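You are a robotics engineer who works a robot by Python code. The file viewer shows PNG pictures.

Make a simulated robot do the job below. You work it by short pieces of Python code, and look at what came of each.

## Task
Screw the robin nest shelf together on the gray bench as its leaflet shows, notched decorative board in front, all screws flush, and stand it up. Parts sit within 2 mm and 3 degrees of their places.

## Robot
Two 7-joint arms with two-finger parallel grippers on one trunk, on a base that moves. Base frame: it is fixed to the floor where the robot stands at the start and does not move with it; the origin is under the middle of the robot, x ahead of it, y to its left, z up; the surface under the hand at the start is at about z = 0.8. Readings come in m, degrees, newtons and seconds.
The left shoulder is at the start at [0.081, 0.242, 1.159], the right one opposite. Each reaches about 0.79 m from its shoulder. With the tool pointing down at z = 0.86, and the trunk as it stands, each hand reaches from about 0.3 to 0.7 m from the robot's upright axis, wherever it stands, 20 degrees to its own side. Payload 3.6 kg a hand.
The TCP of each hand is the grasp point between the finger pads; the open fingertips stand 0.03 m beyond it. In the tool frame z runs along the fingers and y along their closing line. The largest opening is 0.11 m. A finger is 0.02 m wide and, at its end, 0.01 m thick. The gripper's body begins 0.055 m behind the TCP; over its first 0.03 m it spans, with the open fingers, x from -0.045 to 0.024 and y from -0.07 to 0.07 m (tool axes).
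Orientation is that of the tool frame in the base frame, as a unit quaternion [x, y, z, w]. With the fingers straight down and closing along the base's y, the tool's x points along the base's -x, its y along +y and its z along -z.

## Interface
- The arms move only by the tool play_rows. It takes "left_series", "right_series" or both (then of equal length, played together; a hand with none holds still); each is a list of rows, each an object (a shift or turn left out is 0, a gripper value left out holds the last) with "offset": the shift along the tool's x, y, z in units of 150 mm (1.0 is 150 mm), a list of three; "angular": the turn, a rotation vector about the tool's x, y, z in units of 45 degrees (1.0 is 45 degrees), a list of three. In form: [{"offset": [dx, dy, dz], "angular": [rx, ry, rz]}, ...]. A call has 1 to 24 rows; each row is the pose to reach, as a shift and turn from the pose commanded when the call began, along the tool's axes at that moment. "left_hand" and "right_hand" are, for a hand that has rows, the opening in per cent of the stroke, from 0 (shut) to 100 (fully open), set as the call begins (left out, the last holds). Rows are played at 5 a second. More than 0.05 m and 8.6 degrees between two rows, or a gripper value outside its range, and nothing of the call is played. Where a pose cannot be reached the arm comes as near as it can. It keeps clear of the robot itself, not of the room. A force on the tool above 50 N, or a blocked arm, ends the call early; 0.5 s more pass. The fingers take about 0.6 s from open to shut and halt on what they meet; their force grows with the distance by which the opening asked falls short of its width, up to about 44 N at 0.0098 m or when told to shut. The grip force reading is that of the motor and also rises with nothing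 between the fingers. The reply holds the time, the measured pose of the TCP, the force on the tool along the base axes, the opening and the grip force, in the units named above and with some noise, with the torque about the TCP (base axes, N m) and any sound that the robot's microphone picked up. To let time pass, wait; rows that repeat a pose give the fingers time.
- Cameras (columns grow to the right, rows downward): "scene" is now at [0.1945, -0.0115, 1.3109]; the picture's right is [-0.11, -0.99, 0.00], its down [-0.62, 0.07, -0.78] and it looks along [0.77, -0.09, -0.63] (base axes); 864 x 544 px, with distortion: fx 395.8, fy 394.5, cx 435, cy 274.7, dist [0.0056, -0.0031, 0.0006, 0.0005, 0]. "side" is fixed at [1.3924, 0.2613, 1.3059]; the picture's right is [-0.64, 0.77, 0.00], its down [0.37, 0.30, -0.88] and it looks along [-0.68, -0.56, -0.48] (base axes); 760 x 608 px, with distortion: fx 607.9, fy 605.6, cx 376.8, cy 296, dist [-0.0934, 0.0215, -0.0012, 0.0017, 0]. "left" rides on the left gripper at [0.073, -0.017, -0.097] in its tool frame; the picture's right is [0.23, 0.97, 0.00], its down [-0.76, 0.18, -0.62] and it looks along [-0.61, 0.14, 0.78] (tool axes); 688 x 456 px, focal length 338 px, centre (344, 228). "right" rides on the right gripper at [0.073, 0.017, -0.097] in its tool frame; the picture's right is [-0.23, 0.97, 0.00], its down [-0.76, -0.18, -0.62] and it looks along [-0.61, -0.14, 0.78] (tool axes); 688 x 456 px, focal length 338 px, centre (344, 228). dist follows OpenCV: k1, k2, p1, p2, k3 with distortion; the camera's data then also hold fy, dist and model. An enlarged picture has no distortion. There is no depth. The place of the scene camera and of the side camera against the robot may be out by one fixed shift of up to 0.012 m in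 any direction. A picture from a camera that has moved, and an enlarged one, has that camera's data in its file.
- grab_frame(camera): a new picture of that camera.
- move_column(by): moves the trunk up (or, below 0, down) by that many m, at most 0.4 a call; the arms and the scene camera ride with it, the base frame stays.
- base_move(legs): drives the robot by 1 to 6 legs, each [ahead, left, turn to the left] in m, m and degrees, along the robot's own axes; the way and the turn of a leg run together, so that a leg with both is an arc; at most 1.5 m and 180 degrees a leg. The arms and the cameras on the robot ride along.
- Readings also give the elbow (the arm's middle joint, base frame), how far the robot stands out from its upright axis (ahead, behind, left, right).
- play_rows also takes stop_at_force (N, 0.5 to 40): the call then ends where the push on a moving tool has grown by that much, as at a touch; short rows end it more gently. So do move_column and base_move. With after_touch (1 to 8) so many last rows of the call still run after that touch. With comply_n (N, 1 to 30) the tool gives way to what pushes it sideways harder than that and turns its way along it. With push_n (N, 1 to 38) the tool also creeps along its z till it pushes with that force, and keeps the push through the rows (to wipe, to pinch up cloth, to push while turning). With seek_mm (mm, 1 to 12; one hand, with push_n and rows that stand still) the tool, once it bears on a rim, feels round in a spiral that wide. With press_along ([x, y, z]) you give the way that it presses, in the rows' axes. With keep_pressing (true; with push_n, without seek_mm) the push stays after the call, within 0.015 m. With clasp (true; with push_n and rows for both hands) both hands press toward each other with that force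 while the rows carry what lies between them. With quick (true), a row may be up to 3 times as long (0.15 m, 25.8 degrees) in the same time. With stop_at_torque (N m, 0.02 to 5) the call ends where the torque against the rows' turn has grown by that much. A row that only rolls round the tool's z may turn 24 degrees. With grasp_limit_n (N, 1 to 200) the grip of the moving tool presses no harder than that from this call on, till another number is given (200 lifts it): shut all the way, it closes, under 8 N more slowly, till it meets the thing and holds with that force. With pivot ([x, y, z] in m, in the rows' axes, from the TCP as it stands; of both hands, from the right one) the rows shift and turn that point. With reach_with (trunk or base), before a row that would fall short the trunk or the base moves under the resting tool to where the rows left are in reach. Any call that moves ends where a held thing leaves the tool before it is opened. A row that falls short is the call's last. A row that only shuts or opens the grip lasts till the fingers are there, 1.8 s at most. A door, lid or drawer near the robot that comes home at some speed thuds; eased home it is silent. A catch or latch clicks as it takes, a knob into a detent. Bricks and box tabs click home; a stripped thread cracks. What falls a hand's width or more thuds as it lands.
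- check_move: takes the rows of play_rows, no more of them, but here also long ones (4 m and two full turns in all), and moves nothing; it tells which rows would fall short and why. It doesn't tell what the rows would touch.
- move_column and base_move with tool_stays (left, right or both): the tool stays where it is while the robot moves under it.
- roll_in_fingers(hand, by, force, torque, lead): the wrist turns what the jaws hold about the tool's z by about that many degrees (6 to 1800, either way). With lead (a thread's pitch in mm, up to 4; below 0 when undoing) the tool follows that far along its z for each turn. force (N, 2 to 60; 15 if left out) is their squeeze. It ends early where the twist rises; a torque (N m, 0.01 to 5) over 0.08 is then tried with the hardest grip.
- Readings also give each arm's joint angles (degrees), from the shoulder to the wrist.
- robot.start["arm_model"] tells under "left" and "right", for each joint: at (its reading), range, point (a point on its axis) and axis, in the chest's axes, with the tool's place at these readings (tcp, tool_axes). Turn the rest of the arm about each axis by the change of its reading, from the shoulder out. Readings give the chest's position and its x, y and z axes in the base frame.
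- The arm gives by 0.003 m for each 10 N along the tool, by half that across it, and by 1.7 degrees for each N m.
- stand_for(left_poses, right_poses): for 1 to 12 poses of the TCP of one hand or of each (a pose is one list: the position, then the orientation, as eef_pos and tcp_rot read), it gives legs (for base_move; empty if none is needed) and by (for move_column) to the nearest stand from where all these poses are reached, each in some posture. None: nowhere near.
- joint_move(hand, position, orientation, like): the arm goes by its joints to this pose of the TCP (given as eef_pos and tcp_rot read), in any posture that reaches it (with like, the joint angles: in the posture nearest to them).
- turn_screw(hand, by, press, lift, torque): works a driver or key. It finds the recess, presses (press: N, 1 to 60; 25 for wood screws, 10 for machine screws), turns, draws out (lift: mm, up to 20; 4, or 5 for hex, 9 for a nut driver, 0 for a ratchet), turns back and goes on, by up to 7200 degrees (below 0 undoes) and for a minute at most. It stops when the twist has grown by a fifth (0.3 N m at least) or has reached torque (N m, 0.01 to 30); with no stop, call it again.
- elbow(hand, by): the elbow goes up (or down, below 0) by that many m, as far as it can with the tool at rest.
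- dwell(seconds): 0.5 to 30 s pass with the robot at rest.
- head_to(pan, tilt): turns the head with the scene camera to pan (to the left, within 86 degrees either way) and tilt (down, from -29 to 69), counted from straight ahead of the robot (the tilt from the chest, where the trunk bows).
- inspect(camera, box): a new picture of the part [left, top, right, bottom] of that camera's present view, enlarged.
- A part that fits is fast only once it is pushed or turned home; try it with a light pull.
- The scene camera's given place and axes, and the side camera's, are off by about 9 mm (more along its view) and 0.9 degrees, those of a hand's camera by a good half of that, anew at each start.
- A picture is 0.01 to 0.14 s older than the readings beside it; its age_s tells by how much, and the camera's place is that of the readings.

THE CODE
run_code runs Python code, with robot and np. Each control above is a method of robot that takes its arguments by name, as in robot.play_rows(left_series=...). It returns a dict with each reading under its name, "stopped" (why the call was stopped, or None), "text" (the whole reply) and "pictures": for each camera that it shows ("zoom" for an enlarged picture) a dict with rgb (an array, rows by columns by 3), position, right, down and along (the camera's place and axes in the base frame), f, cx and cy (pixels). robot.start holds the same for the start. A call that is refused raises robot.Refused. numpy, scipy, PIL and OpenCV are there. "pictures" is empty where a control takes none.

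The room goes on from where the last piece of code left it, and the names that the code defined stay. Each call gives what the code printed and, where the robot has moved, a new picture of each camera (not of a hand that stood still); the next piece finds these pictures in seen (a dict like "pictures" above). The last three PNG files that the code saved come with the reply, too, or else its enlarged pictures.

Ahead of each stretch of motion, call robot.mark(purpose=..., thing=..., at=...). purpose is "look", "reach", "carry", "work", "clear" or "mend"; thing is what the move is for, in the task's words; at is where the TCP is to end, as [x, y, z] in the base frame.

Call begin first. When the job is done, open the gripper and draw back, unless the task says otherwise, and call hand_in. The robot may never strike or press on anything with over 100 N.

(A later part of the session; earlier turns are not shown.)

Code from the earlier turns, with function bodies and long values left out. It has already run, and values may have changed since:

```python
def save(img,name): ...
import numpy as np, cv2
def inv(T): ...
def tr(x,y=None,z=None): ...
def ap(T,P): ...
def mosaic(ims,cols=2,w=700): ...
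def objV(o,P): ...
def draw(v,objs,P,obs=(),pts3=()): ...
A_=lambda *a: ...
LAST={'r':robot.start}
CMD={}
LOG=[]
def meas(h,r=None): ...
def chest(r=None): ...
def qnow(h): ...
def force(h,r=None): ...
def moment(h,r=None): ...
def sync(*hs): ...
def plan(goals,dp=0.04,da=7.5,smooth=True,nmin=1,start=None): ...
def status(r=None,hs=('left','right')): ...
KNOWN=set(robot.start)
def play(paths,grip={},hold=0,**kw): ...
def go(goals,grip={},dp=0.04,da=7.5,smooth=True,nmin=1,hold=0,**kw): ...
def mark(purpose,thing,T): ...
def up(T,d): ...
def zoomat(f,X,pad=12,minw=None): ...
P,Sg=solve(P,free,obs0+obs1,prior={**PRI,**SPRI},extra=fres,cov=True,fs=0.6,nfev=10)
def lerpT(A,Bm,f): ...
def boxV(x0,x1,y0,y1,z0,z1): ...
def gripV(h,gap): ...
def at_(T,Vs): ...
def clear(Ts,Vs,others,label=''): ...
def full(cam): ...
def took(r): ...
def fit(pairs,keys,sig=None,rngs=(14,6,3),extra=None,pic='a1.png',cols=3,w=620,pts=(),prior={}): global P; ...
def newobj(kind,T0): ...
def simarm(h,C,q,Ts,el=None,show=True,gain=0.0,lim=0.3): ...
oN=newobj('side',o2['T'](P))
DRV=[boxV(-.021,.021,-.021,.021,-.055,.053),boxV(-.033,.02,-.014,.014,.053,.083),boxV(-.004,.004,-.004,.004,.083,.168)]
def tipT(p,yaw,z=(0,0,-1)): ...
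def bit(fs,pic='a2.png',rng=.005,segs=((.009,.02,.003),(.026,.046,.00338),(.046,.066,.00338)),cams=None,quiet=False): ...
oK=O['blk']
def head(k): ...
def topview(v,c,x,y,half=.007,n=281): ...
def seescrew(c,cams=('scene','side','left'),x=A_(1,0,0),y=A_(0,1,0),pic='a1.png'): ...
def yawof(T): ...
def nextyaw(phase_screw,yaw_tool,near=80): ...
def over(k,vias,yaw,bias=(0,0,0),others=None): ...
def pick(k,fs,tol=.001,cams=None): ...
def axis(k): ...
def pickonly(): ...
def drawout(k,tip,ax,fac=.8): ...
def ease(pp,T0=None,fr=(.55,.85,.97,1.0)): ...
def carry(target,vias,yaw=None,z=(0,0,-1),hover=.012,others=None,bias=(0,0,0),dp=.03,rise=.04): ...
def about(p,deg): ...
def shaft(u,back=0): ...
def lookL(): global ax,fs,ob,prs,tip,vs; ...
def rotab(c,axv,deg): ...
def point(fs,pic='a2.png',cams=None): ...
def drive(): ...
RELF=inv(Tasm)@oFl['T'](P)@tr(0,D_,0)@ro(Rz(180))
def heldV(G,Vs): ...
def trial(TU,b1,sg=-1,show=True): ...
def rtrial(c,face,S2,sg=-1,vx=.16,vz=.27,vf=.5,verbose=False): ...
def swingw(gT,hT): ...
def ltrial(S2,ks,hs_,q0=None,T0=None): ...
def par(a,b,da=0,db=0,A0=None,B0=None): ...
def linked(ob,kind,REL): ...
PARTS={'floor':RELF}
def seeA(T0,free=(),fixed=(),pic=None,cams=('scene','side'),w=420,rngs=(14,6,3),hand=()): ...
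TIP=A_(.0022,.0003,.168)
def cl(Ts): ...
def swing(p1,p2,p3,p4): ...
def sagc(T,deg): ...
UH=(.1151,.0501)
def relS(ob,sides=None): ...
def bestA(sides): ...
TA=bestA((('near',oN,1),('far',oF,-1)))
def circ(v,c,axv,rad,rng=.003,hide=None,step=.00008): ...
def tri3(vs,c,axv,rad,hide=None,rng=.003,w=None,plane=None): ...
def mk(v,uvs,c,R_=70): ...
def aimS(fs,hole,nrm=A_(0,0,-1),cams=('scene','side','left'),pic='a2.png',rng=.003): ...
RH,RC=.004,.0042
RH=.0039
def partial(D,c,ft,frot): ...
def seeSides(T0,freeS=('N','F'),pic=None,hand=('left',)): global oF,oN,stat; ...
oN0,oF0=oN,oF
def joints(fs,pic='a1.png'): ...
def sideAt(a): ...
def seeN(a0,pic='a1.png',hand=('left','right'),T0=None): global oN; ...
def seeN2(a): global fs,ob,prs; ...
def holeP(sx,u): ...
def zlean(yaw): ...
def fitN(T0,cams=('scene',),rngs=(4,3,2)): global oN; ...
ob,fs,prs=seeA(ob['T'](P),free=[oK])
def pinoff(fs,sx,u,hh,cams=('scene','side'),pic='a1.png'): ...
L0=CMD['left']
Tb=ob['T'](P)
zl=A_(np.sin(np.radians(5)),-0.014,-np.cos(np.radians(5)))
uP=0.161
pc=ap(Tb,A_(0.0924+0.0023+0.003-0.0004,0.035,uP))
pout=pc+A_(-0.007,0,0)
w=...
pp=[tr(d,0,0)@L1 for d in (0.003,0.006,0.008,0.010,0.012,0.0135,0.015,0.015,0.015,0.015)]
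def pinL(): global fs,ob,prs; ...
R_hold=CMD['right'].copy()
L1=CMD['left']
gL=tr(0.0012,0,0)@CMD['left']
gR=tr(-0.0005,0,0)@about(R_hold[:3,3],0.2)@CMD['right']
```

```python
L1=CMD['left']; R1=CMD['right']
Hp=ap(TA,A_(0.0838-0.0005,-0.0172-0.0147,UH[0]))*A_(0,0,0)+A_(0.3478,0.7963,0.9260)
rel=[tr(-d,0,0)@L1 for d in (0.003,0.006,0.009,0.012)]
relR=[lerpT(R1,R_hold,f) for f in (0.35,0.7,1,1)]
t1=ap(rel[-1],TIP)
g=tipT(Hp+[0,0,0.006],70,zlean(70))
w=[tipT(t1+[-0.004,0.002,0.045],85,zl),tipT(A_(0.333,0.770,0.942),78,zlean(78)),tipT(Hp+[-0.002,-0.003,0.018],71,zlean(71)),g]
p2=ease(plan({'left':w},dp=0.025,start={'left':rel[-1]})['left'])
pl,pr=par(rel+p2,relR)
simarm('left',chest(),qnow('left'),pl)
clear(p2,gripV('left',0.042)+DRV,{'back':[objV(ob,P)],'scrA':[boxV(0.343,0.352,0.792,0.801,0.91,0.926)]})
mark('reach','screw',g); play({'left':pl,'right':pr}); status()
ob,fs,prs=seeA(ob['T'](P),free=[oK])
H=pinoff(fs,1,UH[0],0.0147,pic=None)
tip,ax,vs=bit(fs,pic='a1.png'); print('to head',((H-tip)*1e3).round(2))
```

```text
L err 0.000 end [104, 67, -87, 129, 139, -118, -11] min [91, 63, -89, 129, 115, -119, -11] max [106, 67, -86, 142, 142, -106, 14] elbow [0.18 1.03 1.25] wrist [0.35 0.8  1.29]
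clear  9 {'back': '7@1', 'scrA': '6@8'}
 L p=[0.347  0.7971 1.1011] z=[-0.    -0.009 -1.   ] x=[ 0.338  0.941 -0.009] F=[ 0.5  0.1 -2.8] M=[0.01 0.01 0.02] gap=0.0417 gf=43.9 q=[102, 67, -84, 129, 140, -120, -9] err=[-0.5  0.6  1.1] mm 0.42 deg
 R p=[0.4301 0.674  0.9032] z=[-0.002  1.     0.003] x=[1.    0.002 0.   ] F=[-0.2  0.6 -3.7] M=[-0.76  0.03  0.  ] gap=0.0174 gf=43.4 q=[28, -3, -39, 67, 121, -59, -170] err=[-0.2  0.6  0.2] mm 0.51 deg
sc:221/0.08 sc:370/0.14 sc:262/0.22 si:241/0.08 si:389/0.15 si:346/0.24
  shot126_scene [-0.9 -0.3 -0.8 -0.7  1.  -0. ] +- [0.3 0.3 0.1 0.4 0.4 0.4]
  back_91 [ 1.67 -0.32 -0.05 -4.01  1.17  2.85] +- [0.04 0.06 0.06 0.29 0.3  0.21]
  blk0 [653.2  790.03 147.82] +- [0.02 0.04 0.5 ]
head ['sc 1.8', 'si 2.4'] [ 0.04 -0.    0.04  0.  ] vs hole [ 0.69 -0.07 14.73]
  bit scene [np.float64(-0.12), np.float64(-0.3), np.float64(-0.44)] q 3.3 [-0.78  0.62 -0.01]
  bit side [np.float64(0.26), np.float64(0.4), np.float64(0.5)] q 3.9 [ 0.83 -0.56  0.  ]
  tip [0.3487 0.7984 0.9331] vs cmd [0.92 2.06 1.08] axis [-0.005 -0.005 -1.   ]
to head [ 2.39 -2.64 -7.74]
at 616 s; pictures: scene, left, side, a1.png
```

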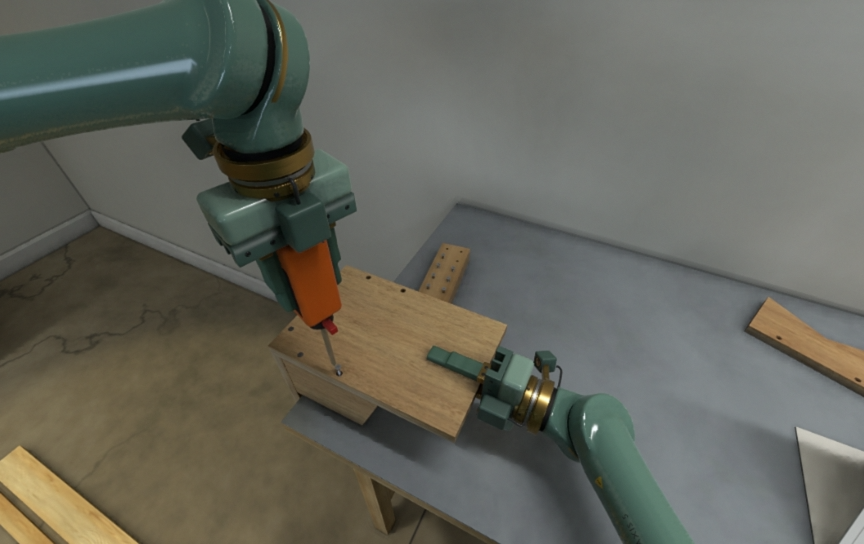

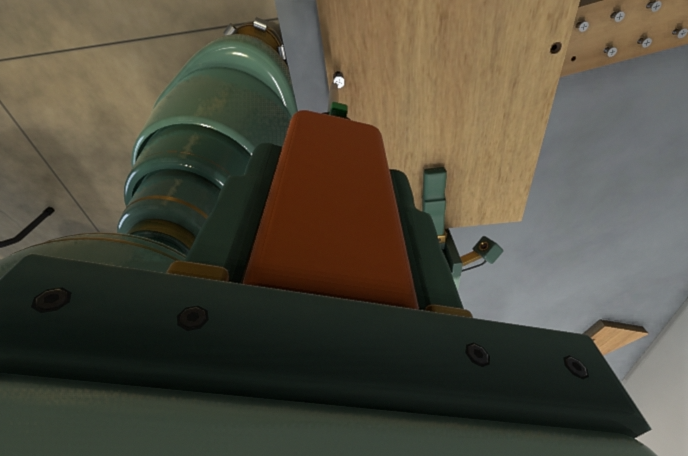

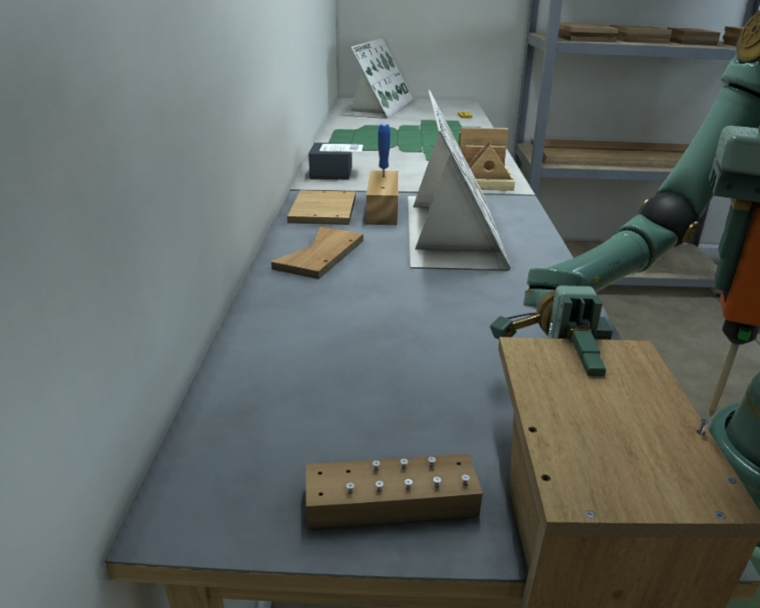

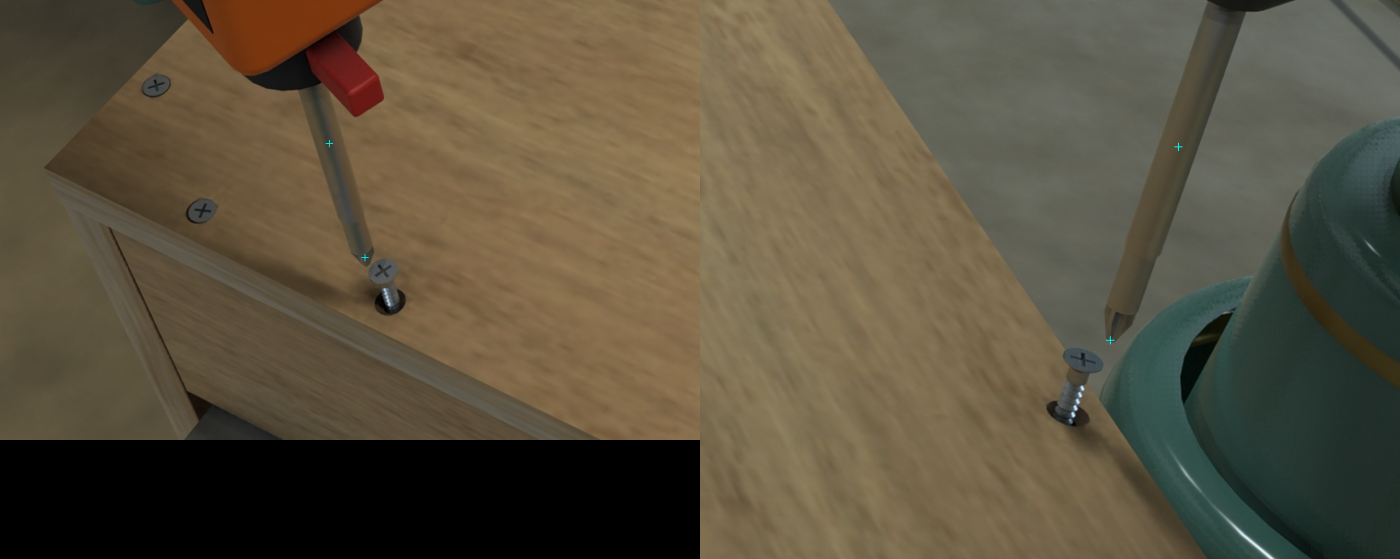

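```python
d=H+[0,0,0.005]-tip
g=tr(d)@CMD['left']; mark('reach','screw',g)
go({'left':g},nmin=2); status(hs=['left'])
tip,ax,vs=bit(fs,pic=None); print('to head',((H-tip)*1e3).round(2))
if np.linalg.norm((H-tip)[:2])<0.0012:
    t0=LAST['r']['time_s']; y0=yawof(meas('left'))
    mark('work','screw',CMD['left']@tr(0,0,0.02))
    r=took(robot.turn_screw(hand='left',by=7200,press=25,lift=4)); print('took',r['time_s']-t0,'turned',yawof(meas('left'))-y0); status(); sync('left')
    ob,fs,prs=seeA(ob['T'](P),free=[oK])
    Tb=ob['T'](P); f=fs['scene']
    z1=zoomat(f,ap(Tb,np.array([A_(0.0925,-0.017,0),A_(0.0925,0.1,0.06)])),pad=3)
    z2=zoomat(f,ap(Tb,np.array([A_(0.0925,-0.017,0.13),A_(0.0925,0.1,0.18)])),pad=3)
    z3=zoomat(fs['side'],np.array([holeP(1,UH[0]),holeP(1,UH[1])]),pad=10)
    z4=zoomat(fs['side'],ap(Tb,np.array([A_(-0.0925,-0.017,0),A_(-0.0925,0.1,0.18)])),pad=3)
    save(mosaic([z['rgb'] for z in (z1,z2,z3,z4)],2,850),'a2.png')
```

```text
L p=[0.3492 0.7936 1.0972] z=[ 0.001 -0.007 -1.   ] x=[ 0.338  0.941 -0.007] F=[-0.5 -0.3 -3.5] M=[-0.01  0.01 -0.03] gap=0.0417 gf=43.6 q=[101, 67, -84, 129, 139, -119, -9] err=[-0.7 -0.4 -0.1] mm 0.52 deg
  bit scene [np.float64(0.48), np.float64(0.28), np.float64(0.14)] q 2.8 [-0.77  0.63 -0.01]
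  bit side [np.float64(-0.28), np.float64(-0.14), np.float64(-0.04)] q 3.9 [ 0.84 -0.55  0.  ]
  tip [0.3507 0.7956 0.9292] vs cmd [ 0.56  1.96 -0.08] axis [-0.004 -0.003 -1.   ]
to head [ 0.36  0.09 -3.84]
STOPPED: the driver has come to a stand: the screw is home, or wants a harder push
  > turned: 0.0
took 26.0 turned 1.3929858738324015
 L p=[0.3501 0.797  1.0783] z=[-0.002 -0.017 -1.   ] x=[ 0.315  0.949 -0.017] F=[-0.5  0.3 -3.4] M=[ 0.02 -0.03 -0.03] gap=0.0417 gf=43.8 q=[97, 68, -84, 129, 135, -116, -10] err=[  0.2   3.1 -19. ] mm 1.65 deg
 R p=[0.4302 0.6742 0.9034] z=[-0.001  1.     0.003] x=[1.    0.001 0.002] F=[ 0.1  0.5 -6.2] M=[-0.78 -0.01  0.  ] gap=0.0174 gf=44.0 q=[28, -3, -39, 67, 120, -59, -170] err=[-0.1  0.8  0.4] mm 0.53 deg
sc:221/0.09 sc:366/0.15 sc:257/0.21 si:241/0.08 si:393/0.15 si:350/0.22
  shot127_scene [-0.7 -0.4 -0.9 -0.8  0.8 -0.1] +- [0.3 0.3 0.1 0.4 0.4 0.4]
  back_92 [ 0.11  0.26  0.05 -0.87 -0.49 -1.54] +- [0.04 0.06 0.06 0.28 0.3  0.21]
  blk0 [653.19 790.03 147.97] +- [0.02 0.04 0.5 ]
at 643 s; pictures: scene, left, side, a2.png
```

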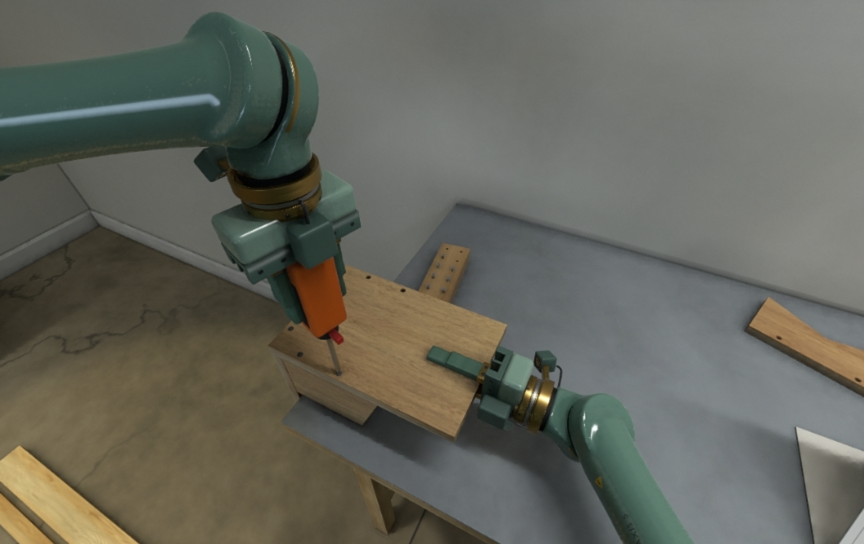

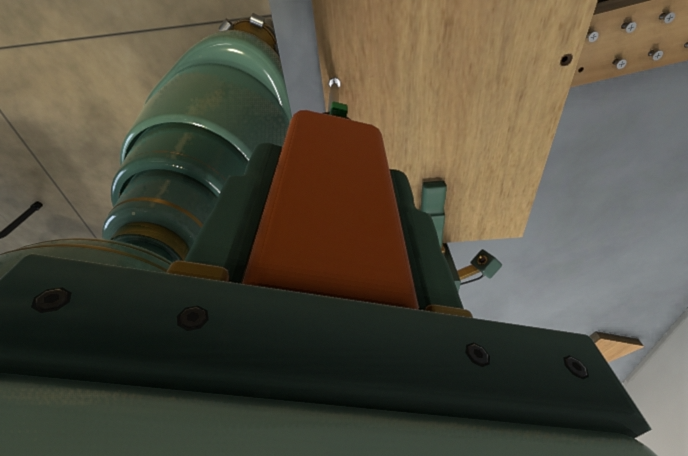

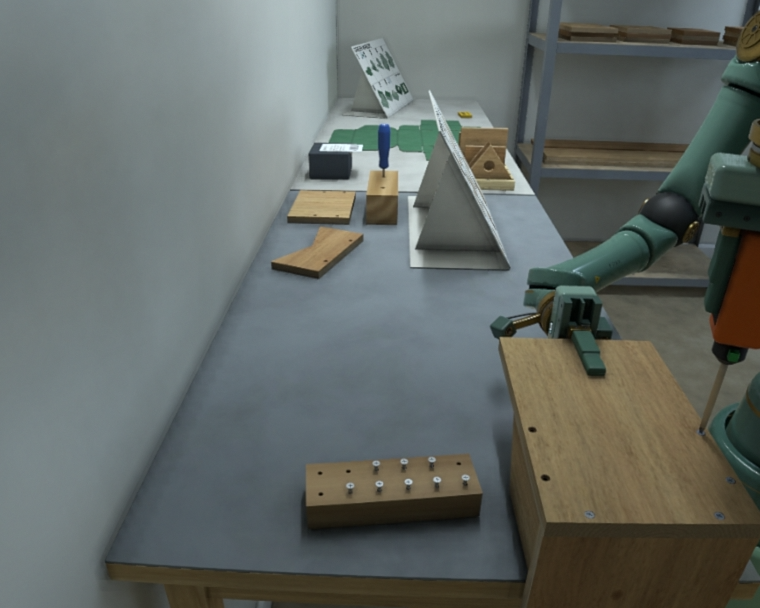

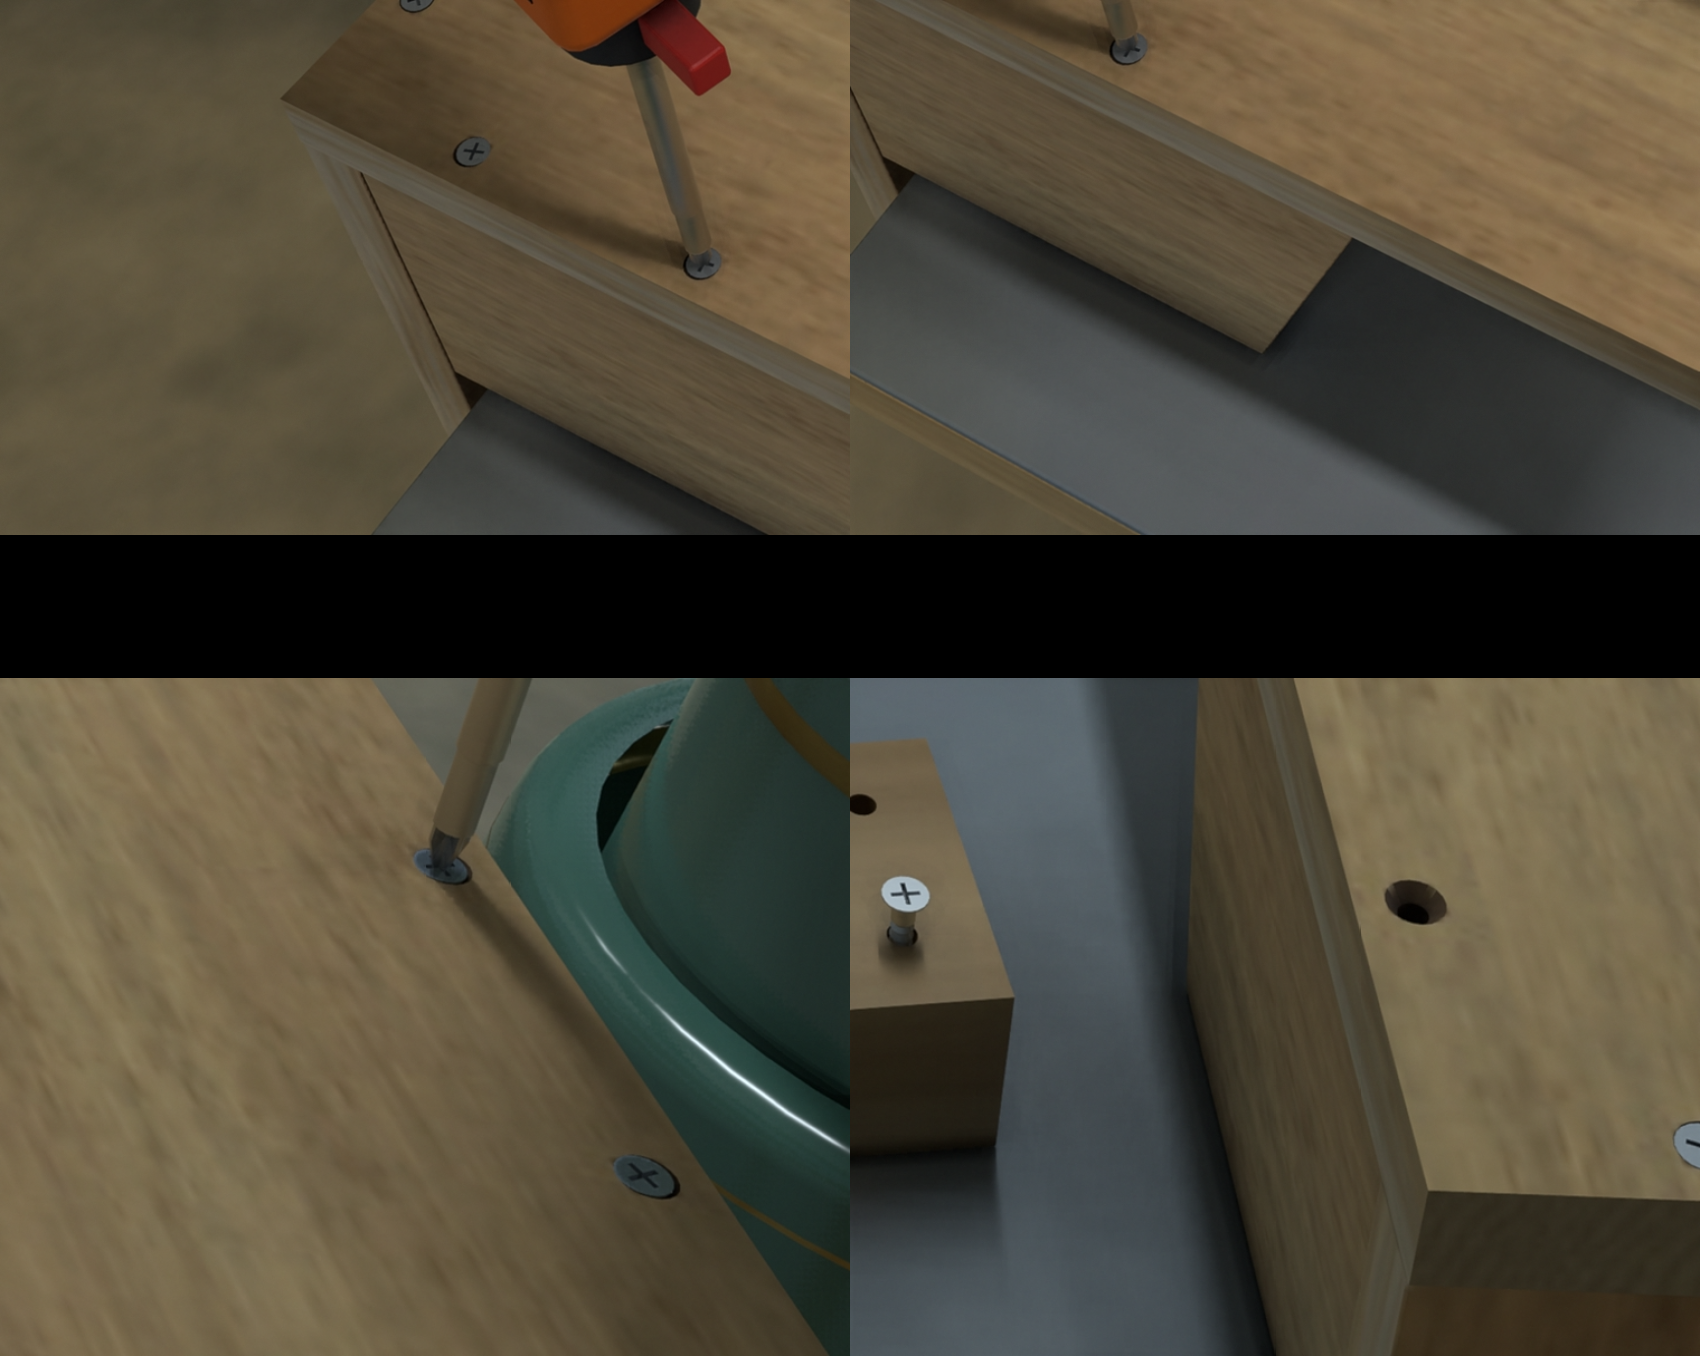

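```python
PARTS['sideN']=tr(0.0833,0.0004,0.0182)
L0=CMD['left']; t0_=ap(L0,TIP); y0=yawof(L0)
k=(0,1)
g=tipT(head(k)+[0,-0.001,0.0058],30,zlean(30))
w=[up(L0,0.015),tipT(A_(0.45,0.795,0.945),52),tipT(A_(head(k)[0]-0.012,head(k)[1],0.938),35,zlean(35)),up(g,0.035),g]
pp=[up(L0,0.005)]+ease(plan({'left':w},dp=0.035,start={'left':up(L0,0.005)})['left'])
simarm('left',chest(),qnow('left'),pp)
clear(pp[1:],gripV('left',0.042)+DRV,{'back':[objV(ob,P)],'R':at_(CMD['right'],gripV('right',0.017))})
mark('reach','screw',g); play({'left':pp}); status()
ob,fs,prs=seeA(ob['T'](P),free=[oK],hand=['left'])
tip,ax,vs=bit(fs,pic=None); print('to head',((head(k)-tip)*1e3).round(2), 'tip in tool',ap(inv(meas('left')),tip))
Tb=ob['T'](P); fl=full('left'); fs['left']=fl
oF=newobj('side',Tb@tr(-0.0838,0.0004,0.0178))
zA=zoomat(fl,ap(Tb,np.array([A_(-0.0925,-0.017,0),A_(-0.0925,0.1,0.0),A_(-0.0925,0.1,0.15),A_(-0.0925,0,0.15)])),pad=3)
zB=zoomat(fs['side'],ap(Tb,np.array([A_(-0.0925,-0.017,0),A_(-0.0925,0.1,0.0)])),pad=6)
zC=zoomat(fs['side'],ap(Tb,np.array([A_(-0.0925,0,0.18),A_(-0.0925,0.1,0.14)])),pad=6)
save(mosaic([z['rgb'] for z in (zA,zB,zC)]+[draw(z,[oF,ob,linked(ob,'floor',RELF)],P) for z in (zA,zB,zC)],3,660),'a2.png')
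```

```text
L err 0.000 end [84, 33, -73, 66, 117, -118, -82] min [84, 33, -84, 66, 117, -129, -82] max [101, 68, -73, 129, 140, -117, -10] elbow [0.31 0.9  1.18] wrist [0.58 0.79 1.2 ]
clear  13 {'back': '24@0', 'R': '87@2'}
 L p=[0.5769 0.7938 1.0142] z=[-0.012 -0.008 -1.   ] x=[ 0.866  0.5   -0.014] F=[-0.1  0.7 -3.2] M=[-0.01 -0.01 -0.04] gap=0.0417 gf=43.6 q=[82, 32, -68, 66, 116, -122, -80] err=[ 0.3  1.5 -0.7] mm 0.05 deg
 R p=[0.4303 0.674  0.9032] z=[-0.001  1.     0.003] x=[ 1.     0.001 -0.001] F=[ 0.1  0.  -5.3] M=[-0.81  0.01  0.03] gap=0.0174 gf=43.7 q=[28, -3, -39, 67, 121, -59, -170] err=[0.  0.6 0.2] mm 0.50 deg
sc:219/0.09 sc:484/0.18 sc:398/0.19 sc:365/0.41 si:238/0.09 si:360/0.17 si:355/0.23 si:369/0.18 le:171/0.07 le:184/0.11 le:249/0.11 le:49/0.05
  shot128_scene [ 0.   0.6 -0.4  0.6  0.   0.4] +- [0.2 0.3 0.1 0.3 0.3 0.3]
  shot129_left [ 0.6 -0.7 -1.8  1.   0.7 -0.4] +- [0.1 0.1 0.1 0.5 0.5 0.3]
  back_93 [-0.01 -0.29 -0.17  0.63  0.78  0.56] +- [0.03 0.04 0.05 0.25 0.23 0.19]
  blk0 [653.2  790.02 148.02] +- [0.02 0.03 0.4 ]
  bit scene [np.float64(-0.04), np.float64(0.1), np.float64(-0.06)] q 2.5 [-0.49  0.87 -0.  ]
  bit side [np.float64(-0.44), np.float64(-0.78), np.float64(-1.08)] q 3.2 [ 0.99 -0.15 -0.01]
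  tip [0.5766 0.793  0.8462] vs cmd [-0.07  1.09 -0.71] axis [ 0.002 -0.002 -1.   ]
to head [ 0.08 -0.1  -5.09] tip in tool [0.0017 0.0003 0.168 ]
at 646 s; pictures: scene, left, side, a2.png
```

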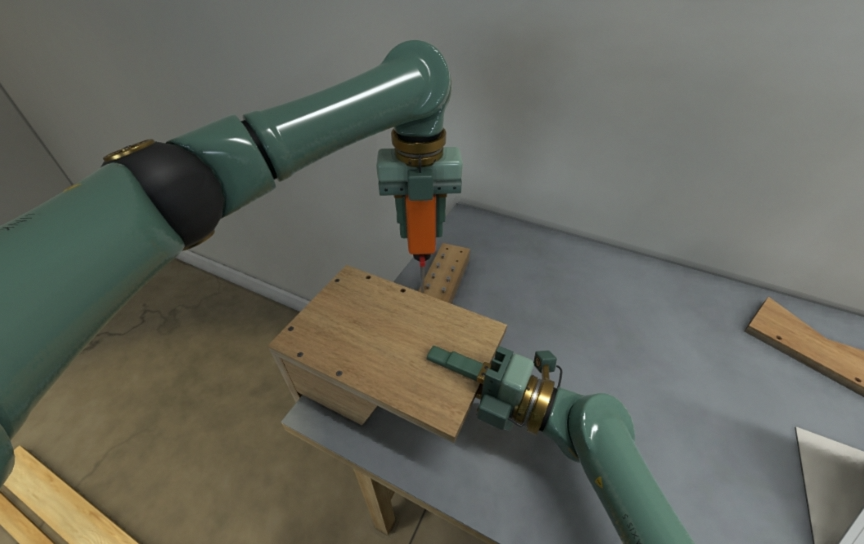

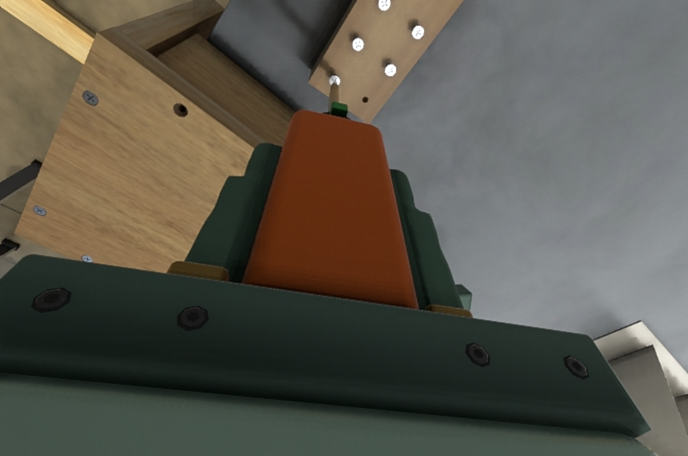

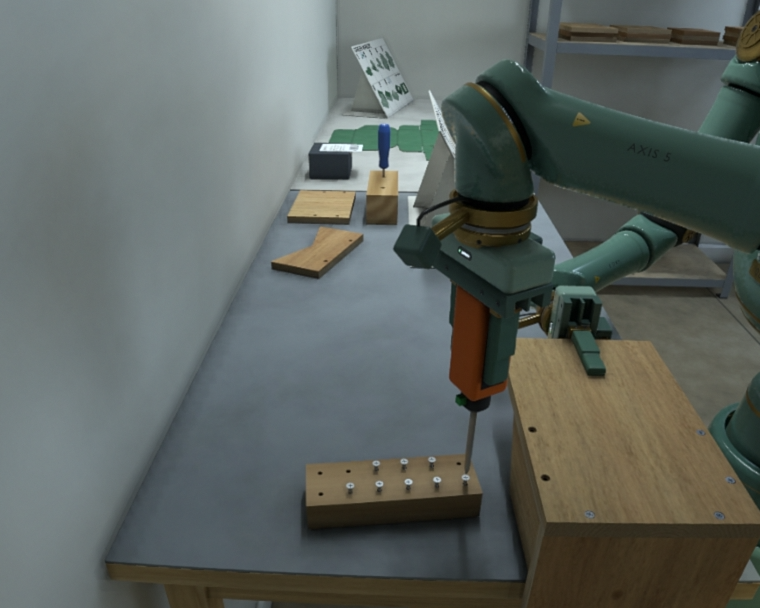

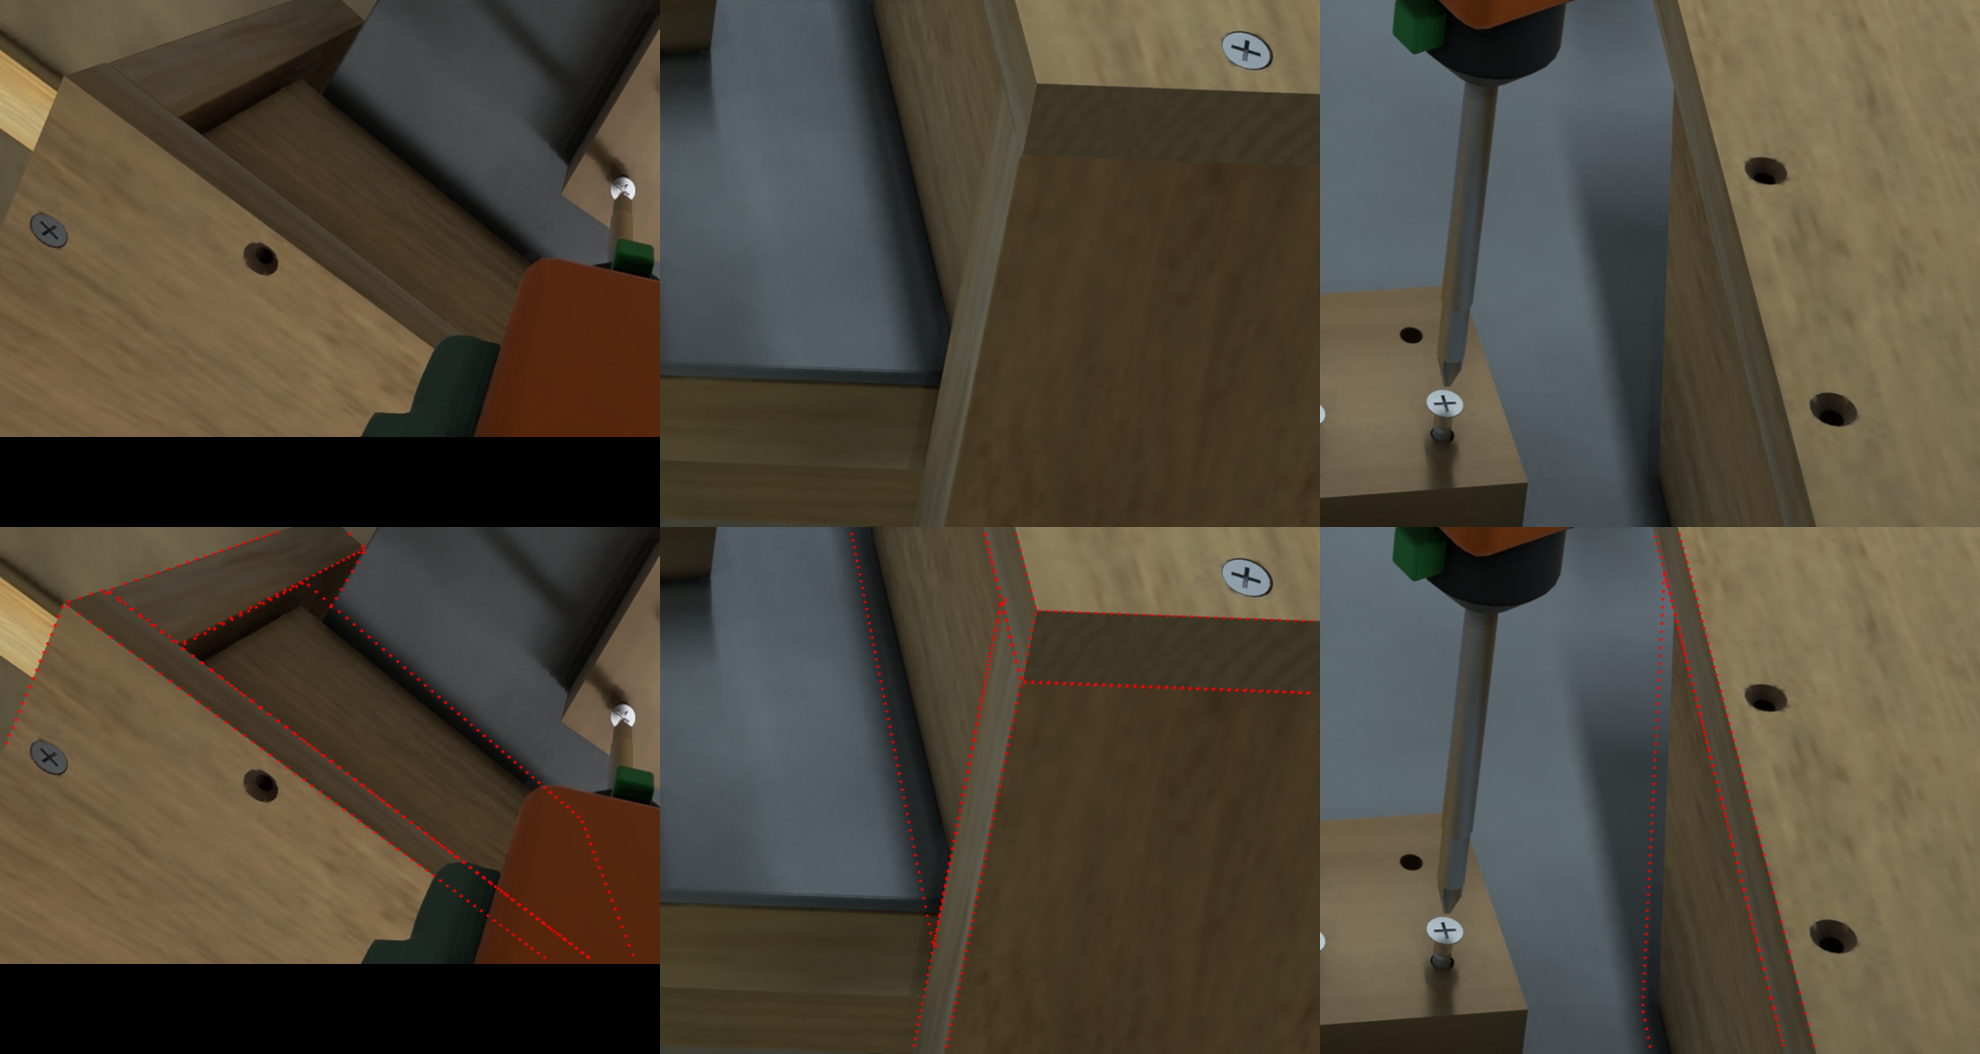

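```python
def fitF(T0,cams=('side','left'),rngs=(6,4,3),pic='a2.png',tilt=0.02):
    global oF
    Tb=ob['T'](P)
    oF=newobj('side',T0); parts=[linked(ob,k_.rstrip('NF'),R_) for k_,R_ in PARTS.items() if k_!='sideF']
    zs=[]
    if 'left' in cams: zs.append(zoomat(fs['left'],ap(Tb,np.array([A_(-0.0925,-0.017,0),A_(-0.0925,0.1,0.0),A_(-0.0925,0.1,0.15),A_(-0.0925,0,0.15)])),pad=3))
    zs+=[zoomat(fs['side'],ap(Tb,np.array([A_(-0.0925,-0.017,0),A_(-0.0925,0.1,0.0),A_(-0.0925,0.1,0.08)])),pad=6),zoomat(fs['side'],ap(Tb,np.array([A_(-0.0925,0,0.18),A_(-0.0925,0.1,0.12)])),pad=6)]
    prs_=[(z,[oF,ob,oK]+parts) for z in zs]
    fit(prs_,[oF['key']],pic=None,rngs=rngs,prior={oF['key']:(np.zeros(6),A_(0.003,0.003,0.0002,0.001,tilt,0.05))})
    relS(ob,[('far',oF,-1)])
    if pic: save(mosaic([draw(z,[oF,ob]+parts,P) for z in zs],3,660),pic)
print(oF0['T'](P) if isinstance(oF0,dict) else oF0)
Tf0=(oF0['T'](P) if isinstance(oF0,dict) else oF0)
fitF(tr(0,-0.0045,0)@Tf0); print(oF['T'](P))
```

```text
[[-1.      0.0004  0.0052  0.5136]
 [-0.0052  0.0002 -1.      0.896 ]
 [-0.0004 -1.     -0.0002  0.893 ]
 [ 0.      0.      0.      1.    ]]
le:325/0.22 si:346/0.46 si:291/0.13
  shot129_left [ 0.2 -0.6 -1.5  1.5  1.2  1.2] +- [0.3 0.1 0.1 0.5 0.9 0.9]
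  side_95 [-1.31 -0.16  0.01  0.11  0.23 26.7 ] +- [0.13 0.11 0.19 0.9  1.71 2.08]
far pilot-hole (x,y,u) upper [4.66 0.4  2.45] lower [6.46 0.38 2.48] rot [-0.01 -1.59 -0.02]
[[-0.9995  0.0001  0.0319  0.5104]
 [-0.0319  0.0003 -0.9995  0.8913]
 [-0.0001 -1.     -0.0003  0.893 ]
 [ 0.      0.      0.      1.    ]]
at 646 s; pictures: a2.png
```

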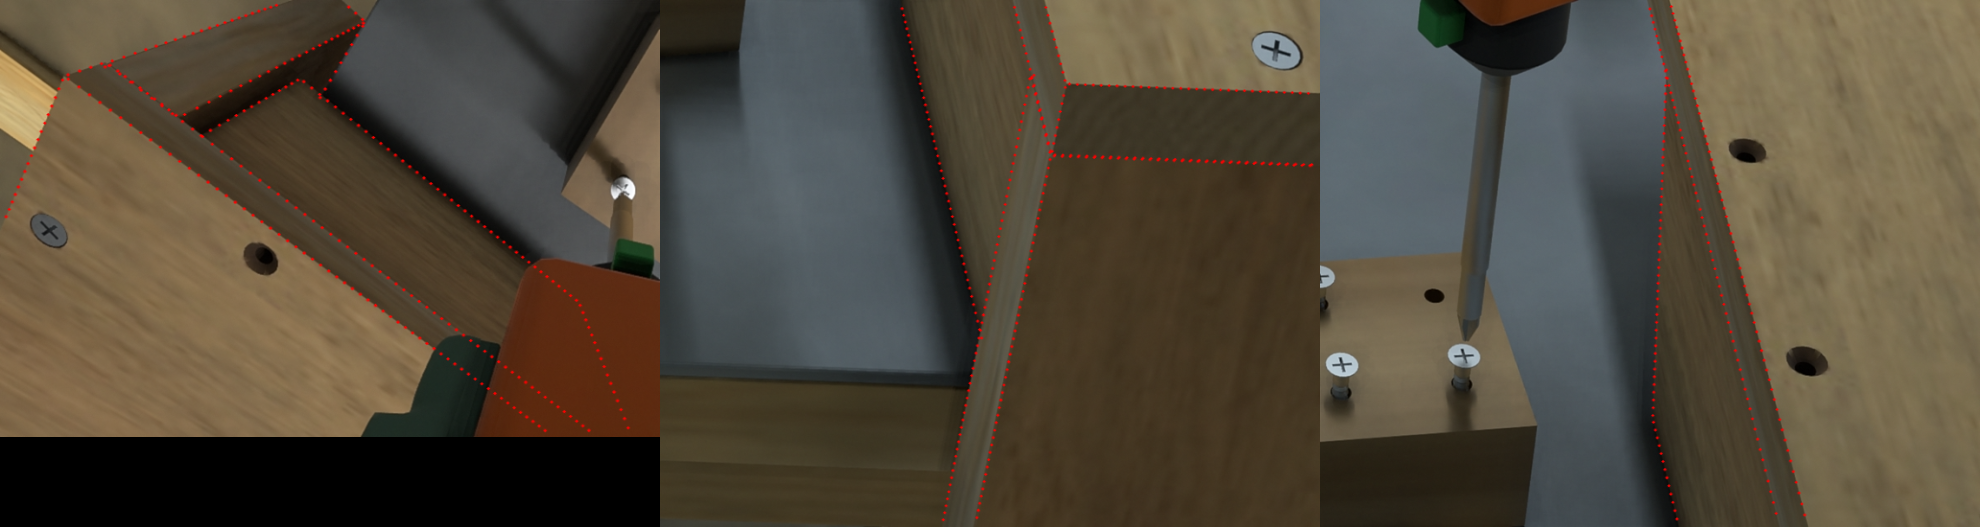

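```python
print(RH,RC,len(LOG))
for i,r_ in enumerate(LOG):
    if 470<r_['time_s']<497:
        T=meas('left',r_); print(i,round(r_['time_s'],2),'tip',ap(T,TIP).round(4),'F',force('left',r_).round(1),'M',moment('left',r_).round(2),r_['stopped'],[l for l in r_['text'].split('\n') if l.split(':')[0] not in KNOWN or 'sound' in l])
print(LOG[-1]['text'])
```

```text
0.0039 0.0042 138
110 473.1 tip [0.3    1.0199 0.96  ] F [-0.5  0.1 -3.3] M [-0.01 -0.01 -0.01] None ["right joints allow a turn about the tool's z of: [350.0, -50.0]"]
111 476.5 tip [0.2994 1.0199 0.9597] F [-0.8 -0.2 -3.2] M [-0.01 -0.01  0.01] None ["right joints allow a turn about the tool's z of: [360.0, 0.0]"]
112 479.8 tip [0.3494 0.7982 0.9563] F [ 0.3  0.9 -3.6] M [ 0.   -0.03  0.03] None ["left joints allow a turn about the tool's z of: [200.0, -170.0]", "right joints allow a turn about the tool's z of: [360.0, 0.0]"]
113 480.9 tip [0.3477 0.796  0.9523] F [-0.3 -0.9 -3.5] M [ 0.02 -0.    0.02] None ["left joints allow a turn about the tool's z of: [200.0, -170.0]", "right joints allow a turn about the tool's z of: [360.0, 0.0]"]
114 481.6 tip [0.3479 0.7961 0.9523] F [-0.6  0.6 -4.1] M [-0.    0.01 -0.02] None ["right joints allow a turn about the tool's z of: [360.0, 0.0]"]
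115 482.6 tip [0.3476 0.7959 0.9518] F [ 0.   0.2 -3.1] M [0.02 0.01 0.  ] None ["right joints allow a turn about the tool's z of: [360.0, 0.0]"]
116 483.3 tip [0.3475 0.7961 0.9518] F [ 0.3 -0.3 -3.6] M [-0.02  0.02 -0.06] None ["right joints allow a turn about the tool's z of: [360.0, 0.0]"]
117 488.3 tip [0.3464 0.7968 0.9236] F [-0.3  0.5  7.8] M [0.06 0.03 0.13] None ['left_mean force: [0.26, 0.69, 8.51]', 'right_mean force: [0.99, 0.48, -3.84]', "left joints allow a turn about the tool's z of: [210.0, -170.0]"]
118 494.0 tip [0.347  0.7974 0.9227] F [ 0.2 -0.8 -4.8] M [-0.11  0.04  0.05] None ["left joints allow a turn about the tool's z of: [210.0, -170.0]"]
119 496.7 tip [0.3188 0.7479 0.8595] F [ 0.8  0.2 -2.9] M [ 0.01  0.01 -0.04] None ["left joints allow a turn about the tool's z of: [220.0, -160.0]"]
time_s: 646.1
left_eef_pos: [0.9809, 0.0272, 1.0142]
left_tcp_rot: [0.981, -0.194, -0.007, -0.001]
left_wrist_force: [0.5, 0.5, -3.2]
left_moment: [-0.01, 0.0, -0.04]
left_finger_gap: 0.0417
left_finger_force: 43.6
left_joint angles: [81.9, 32.1, -67.8, 66.0, 115.6, -121.8, -80.4]
left_elbow: [0.9042, 0.3027, 1.1728]
right_eef_pos: [0.7965, 0.0703, 0.9032]
right_tcp_rot: [-0.634, 0.312, -0.312, 0.636]
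right_wrist_force: [0.1, -0.1, -5.3]
right_moment: [-0.49, 0.65, 0.03]
right_finger_gap: 0.0174
right_finger_force: 43.7
right_joint angles: [28.2, -3.1, -38.9, 66.7, 120.6, -59.1, -169.6]
right_elbow: [0.369, 0.0208, 0.9529]
left joints allow a turn about the tool's z of: [100.0, -280.0]
trunk travel left (down, up): [-0.347, 0.416]
robot x, y, heading: [0.3969, 0.3023, -49.5]
stands out: [0.676, 0.318, 0.46, 0.303]
chest position: [0.423, 0.276, 1.2347]
chest axes: [[0.6455, -0.756, -0.1092], [0.7605, 0.6494, -0.0005], [0.0713, -0.0827, 0.994]]
head pan, tilt: [25.1, 44.1]
at 646 s; pictures: none, as the robot has not moved
```

```python
pickonly()
ob,fs,prs=seeA(ob['T'](P),free=[oK],hand=['left'])
pt,tip,ax,vs=point({c:fs[c] for c in ('scene','side')},pic='a1.png'); print('axis err',((axis(k)-(tip+0.028*ax))*1e3).round(2))
```

```text
> left_mean force: [-0.07, -0.1, -3.21]
  > right_mean force: [-0.22, 0.09, -4.06]
  > turned: 0.0
took 25.9 s, turned -0.1
 L p=[0.5791 0.7923 1.027 ] z=[-0.016 -0.003 -1.   ] x=[ 0.867  0.499 -0.015] F=[ 0.4 -0.  -2.8] M=[ 0.02 -0.01  0.  ] gap=0.0417 gf=43.9 q=[84, 32, -68, 65, 117, -124, -79] err=[0. 0. 0.] mm 0.00 deg
sc:219/0.07 sc:487/0.18 sc:399/0.19 sc:365/0.44 si:244/0.09 si:369/0.18 si:353/0.23 si:365/0.17 le:175/0.05 le:191/0.10 le:251/0.15 le:60/0.09
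  shot130_scene [ 0.1  0.8 -0.3  0.8 -0.   0.5] +- [0.2 0.3 0.1 0.3 0.3 0.3]
  shot131_left [ 1.4 -0.3 -0.1  1.8 -0.1  0.5] +- [0.2 0.1 0.1 0.5 0.5 0.3]
  back_96 [-0.16  0.35 -0.01 -0.12  0.15 -0.87] +- [0.03 0.04 0.05 0.25 0.23 0.19]
  blk0 [653.22 789.85 149.78] +- [0.02 0.03 0.39]
  tip [0.5771 0.7928 0.859 ] vs cmd [-1.41  0.21  0.02] axis [-0.001  0.008 -1.   ]
  screw ['scene 0.10 q1.1', 'side -0.14 q2.1']
axis err [-0.19 -0.31 10.1 ]
at 672 s; pictures: scene, left, side, a1.png
```

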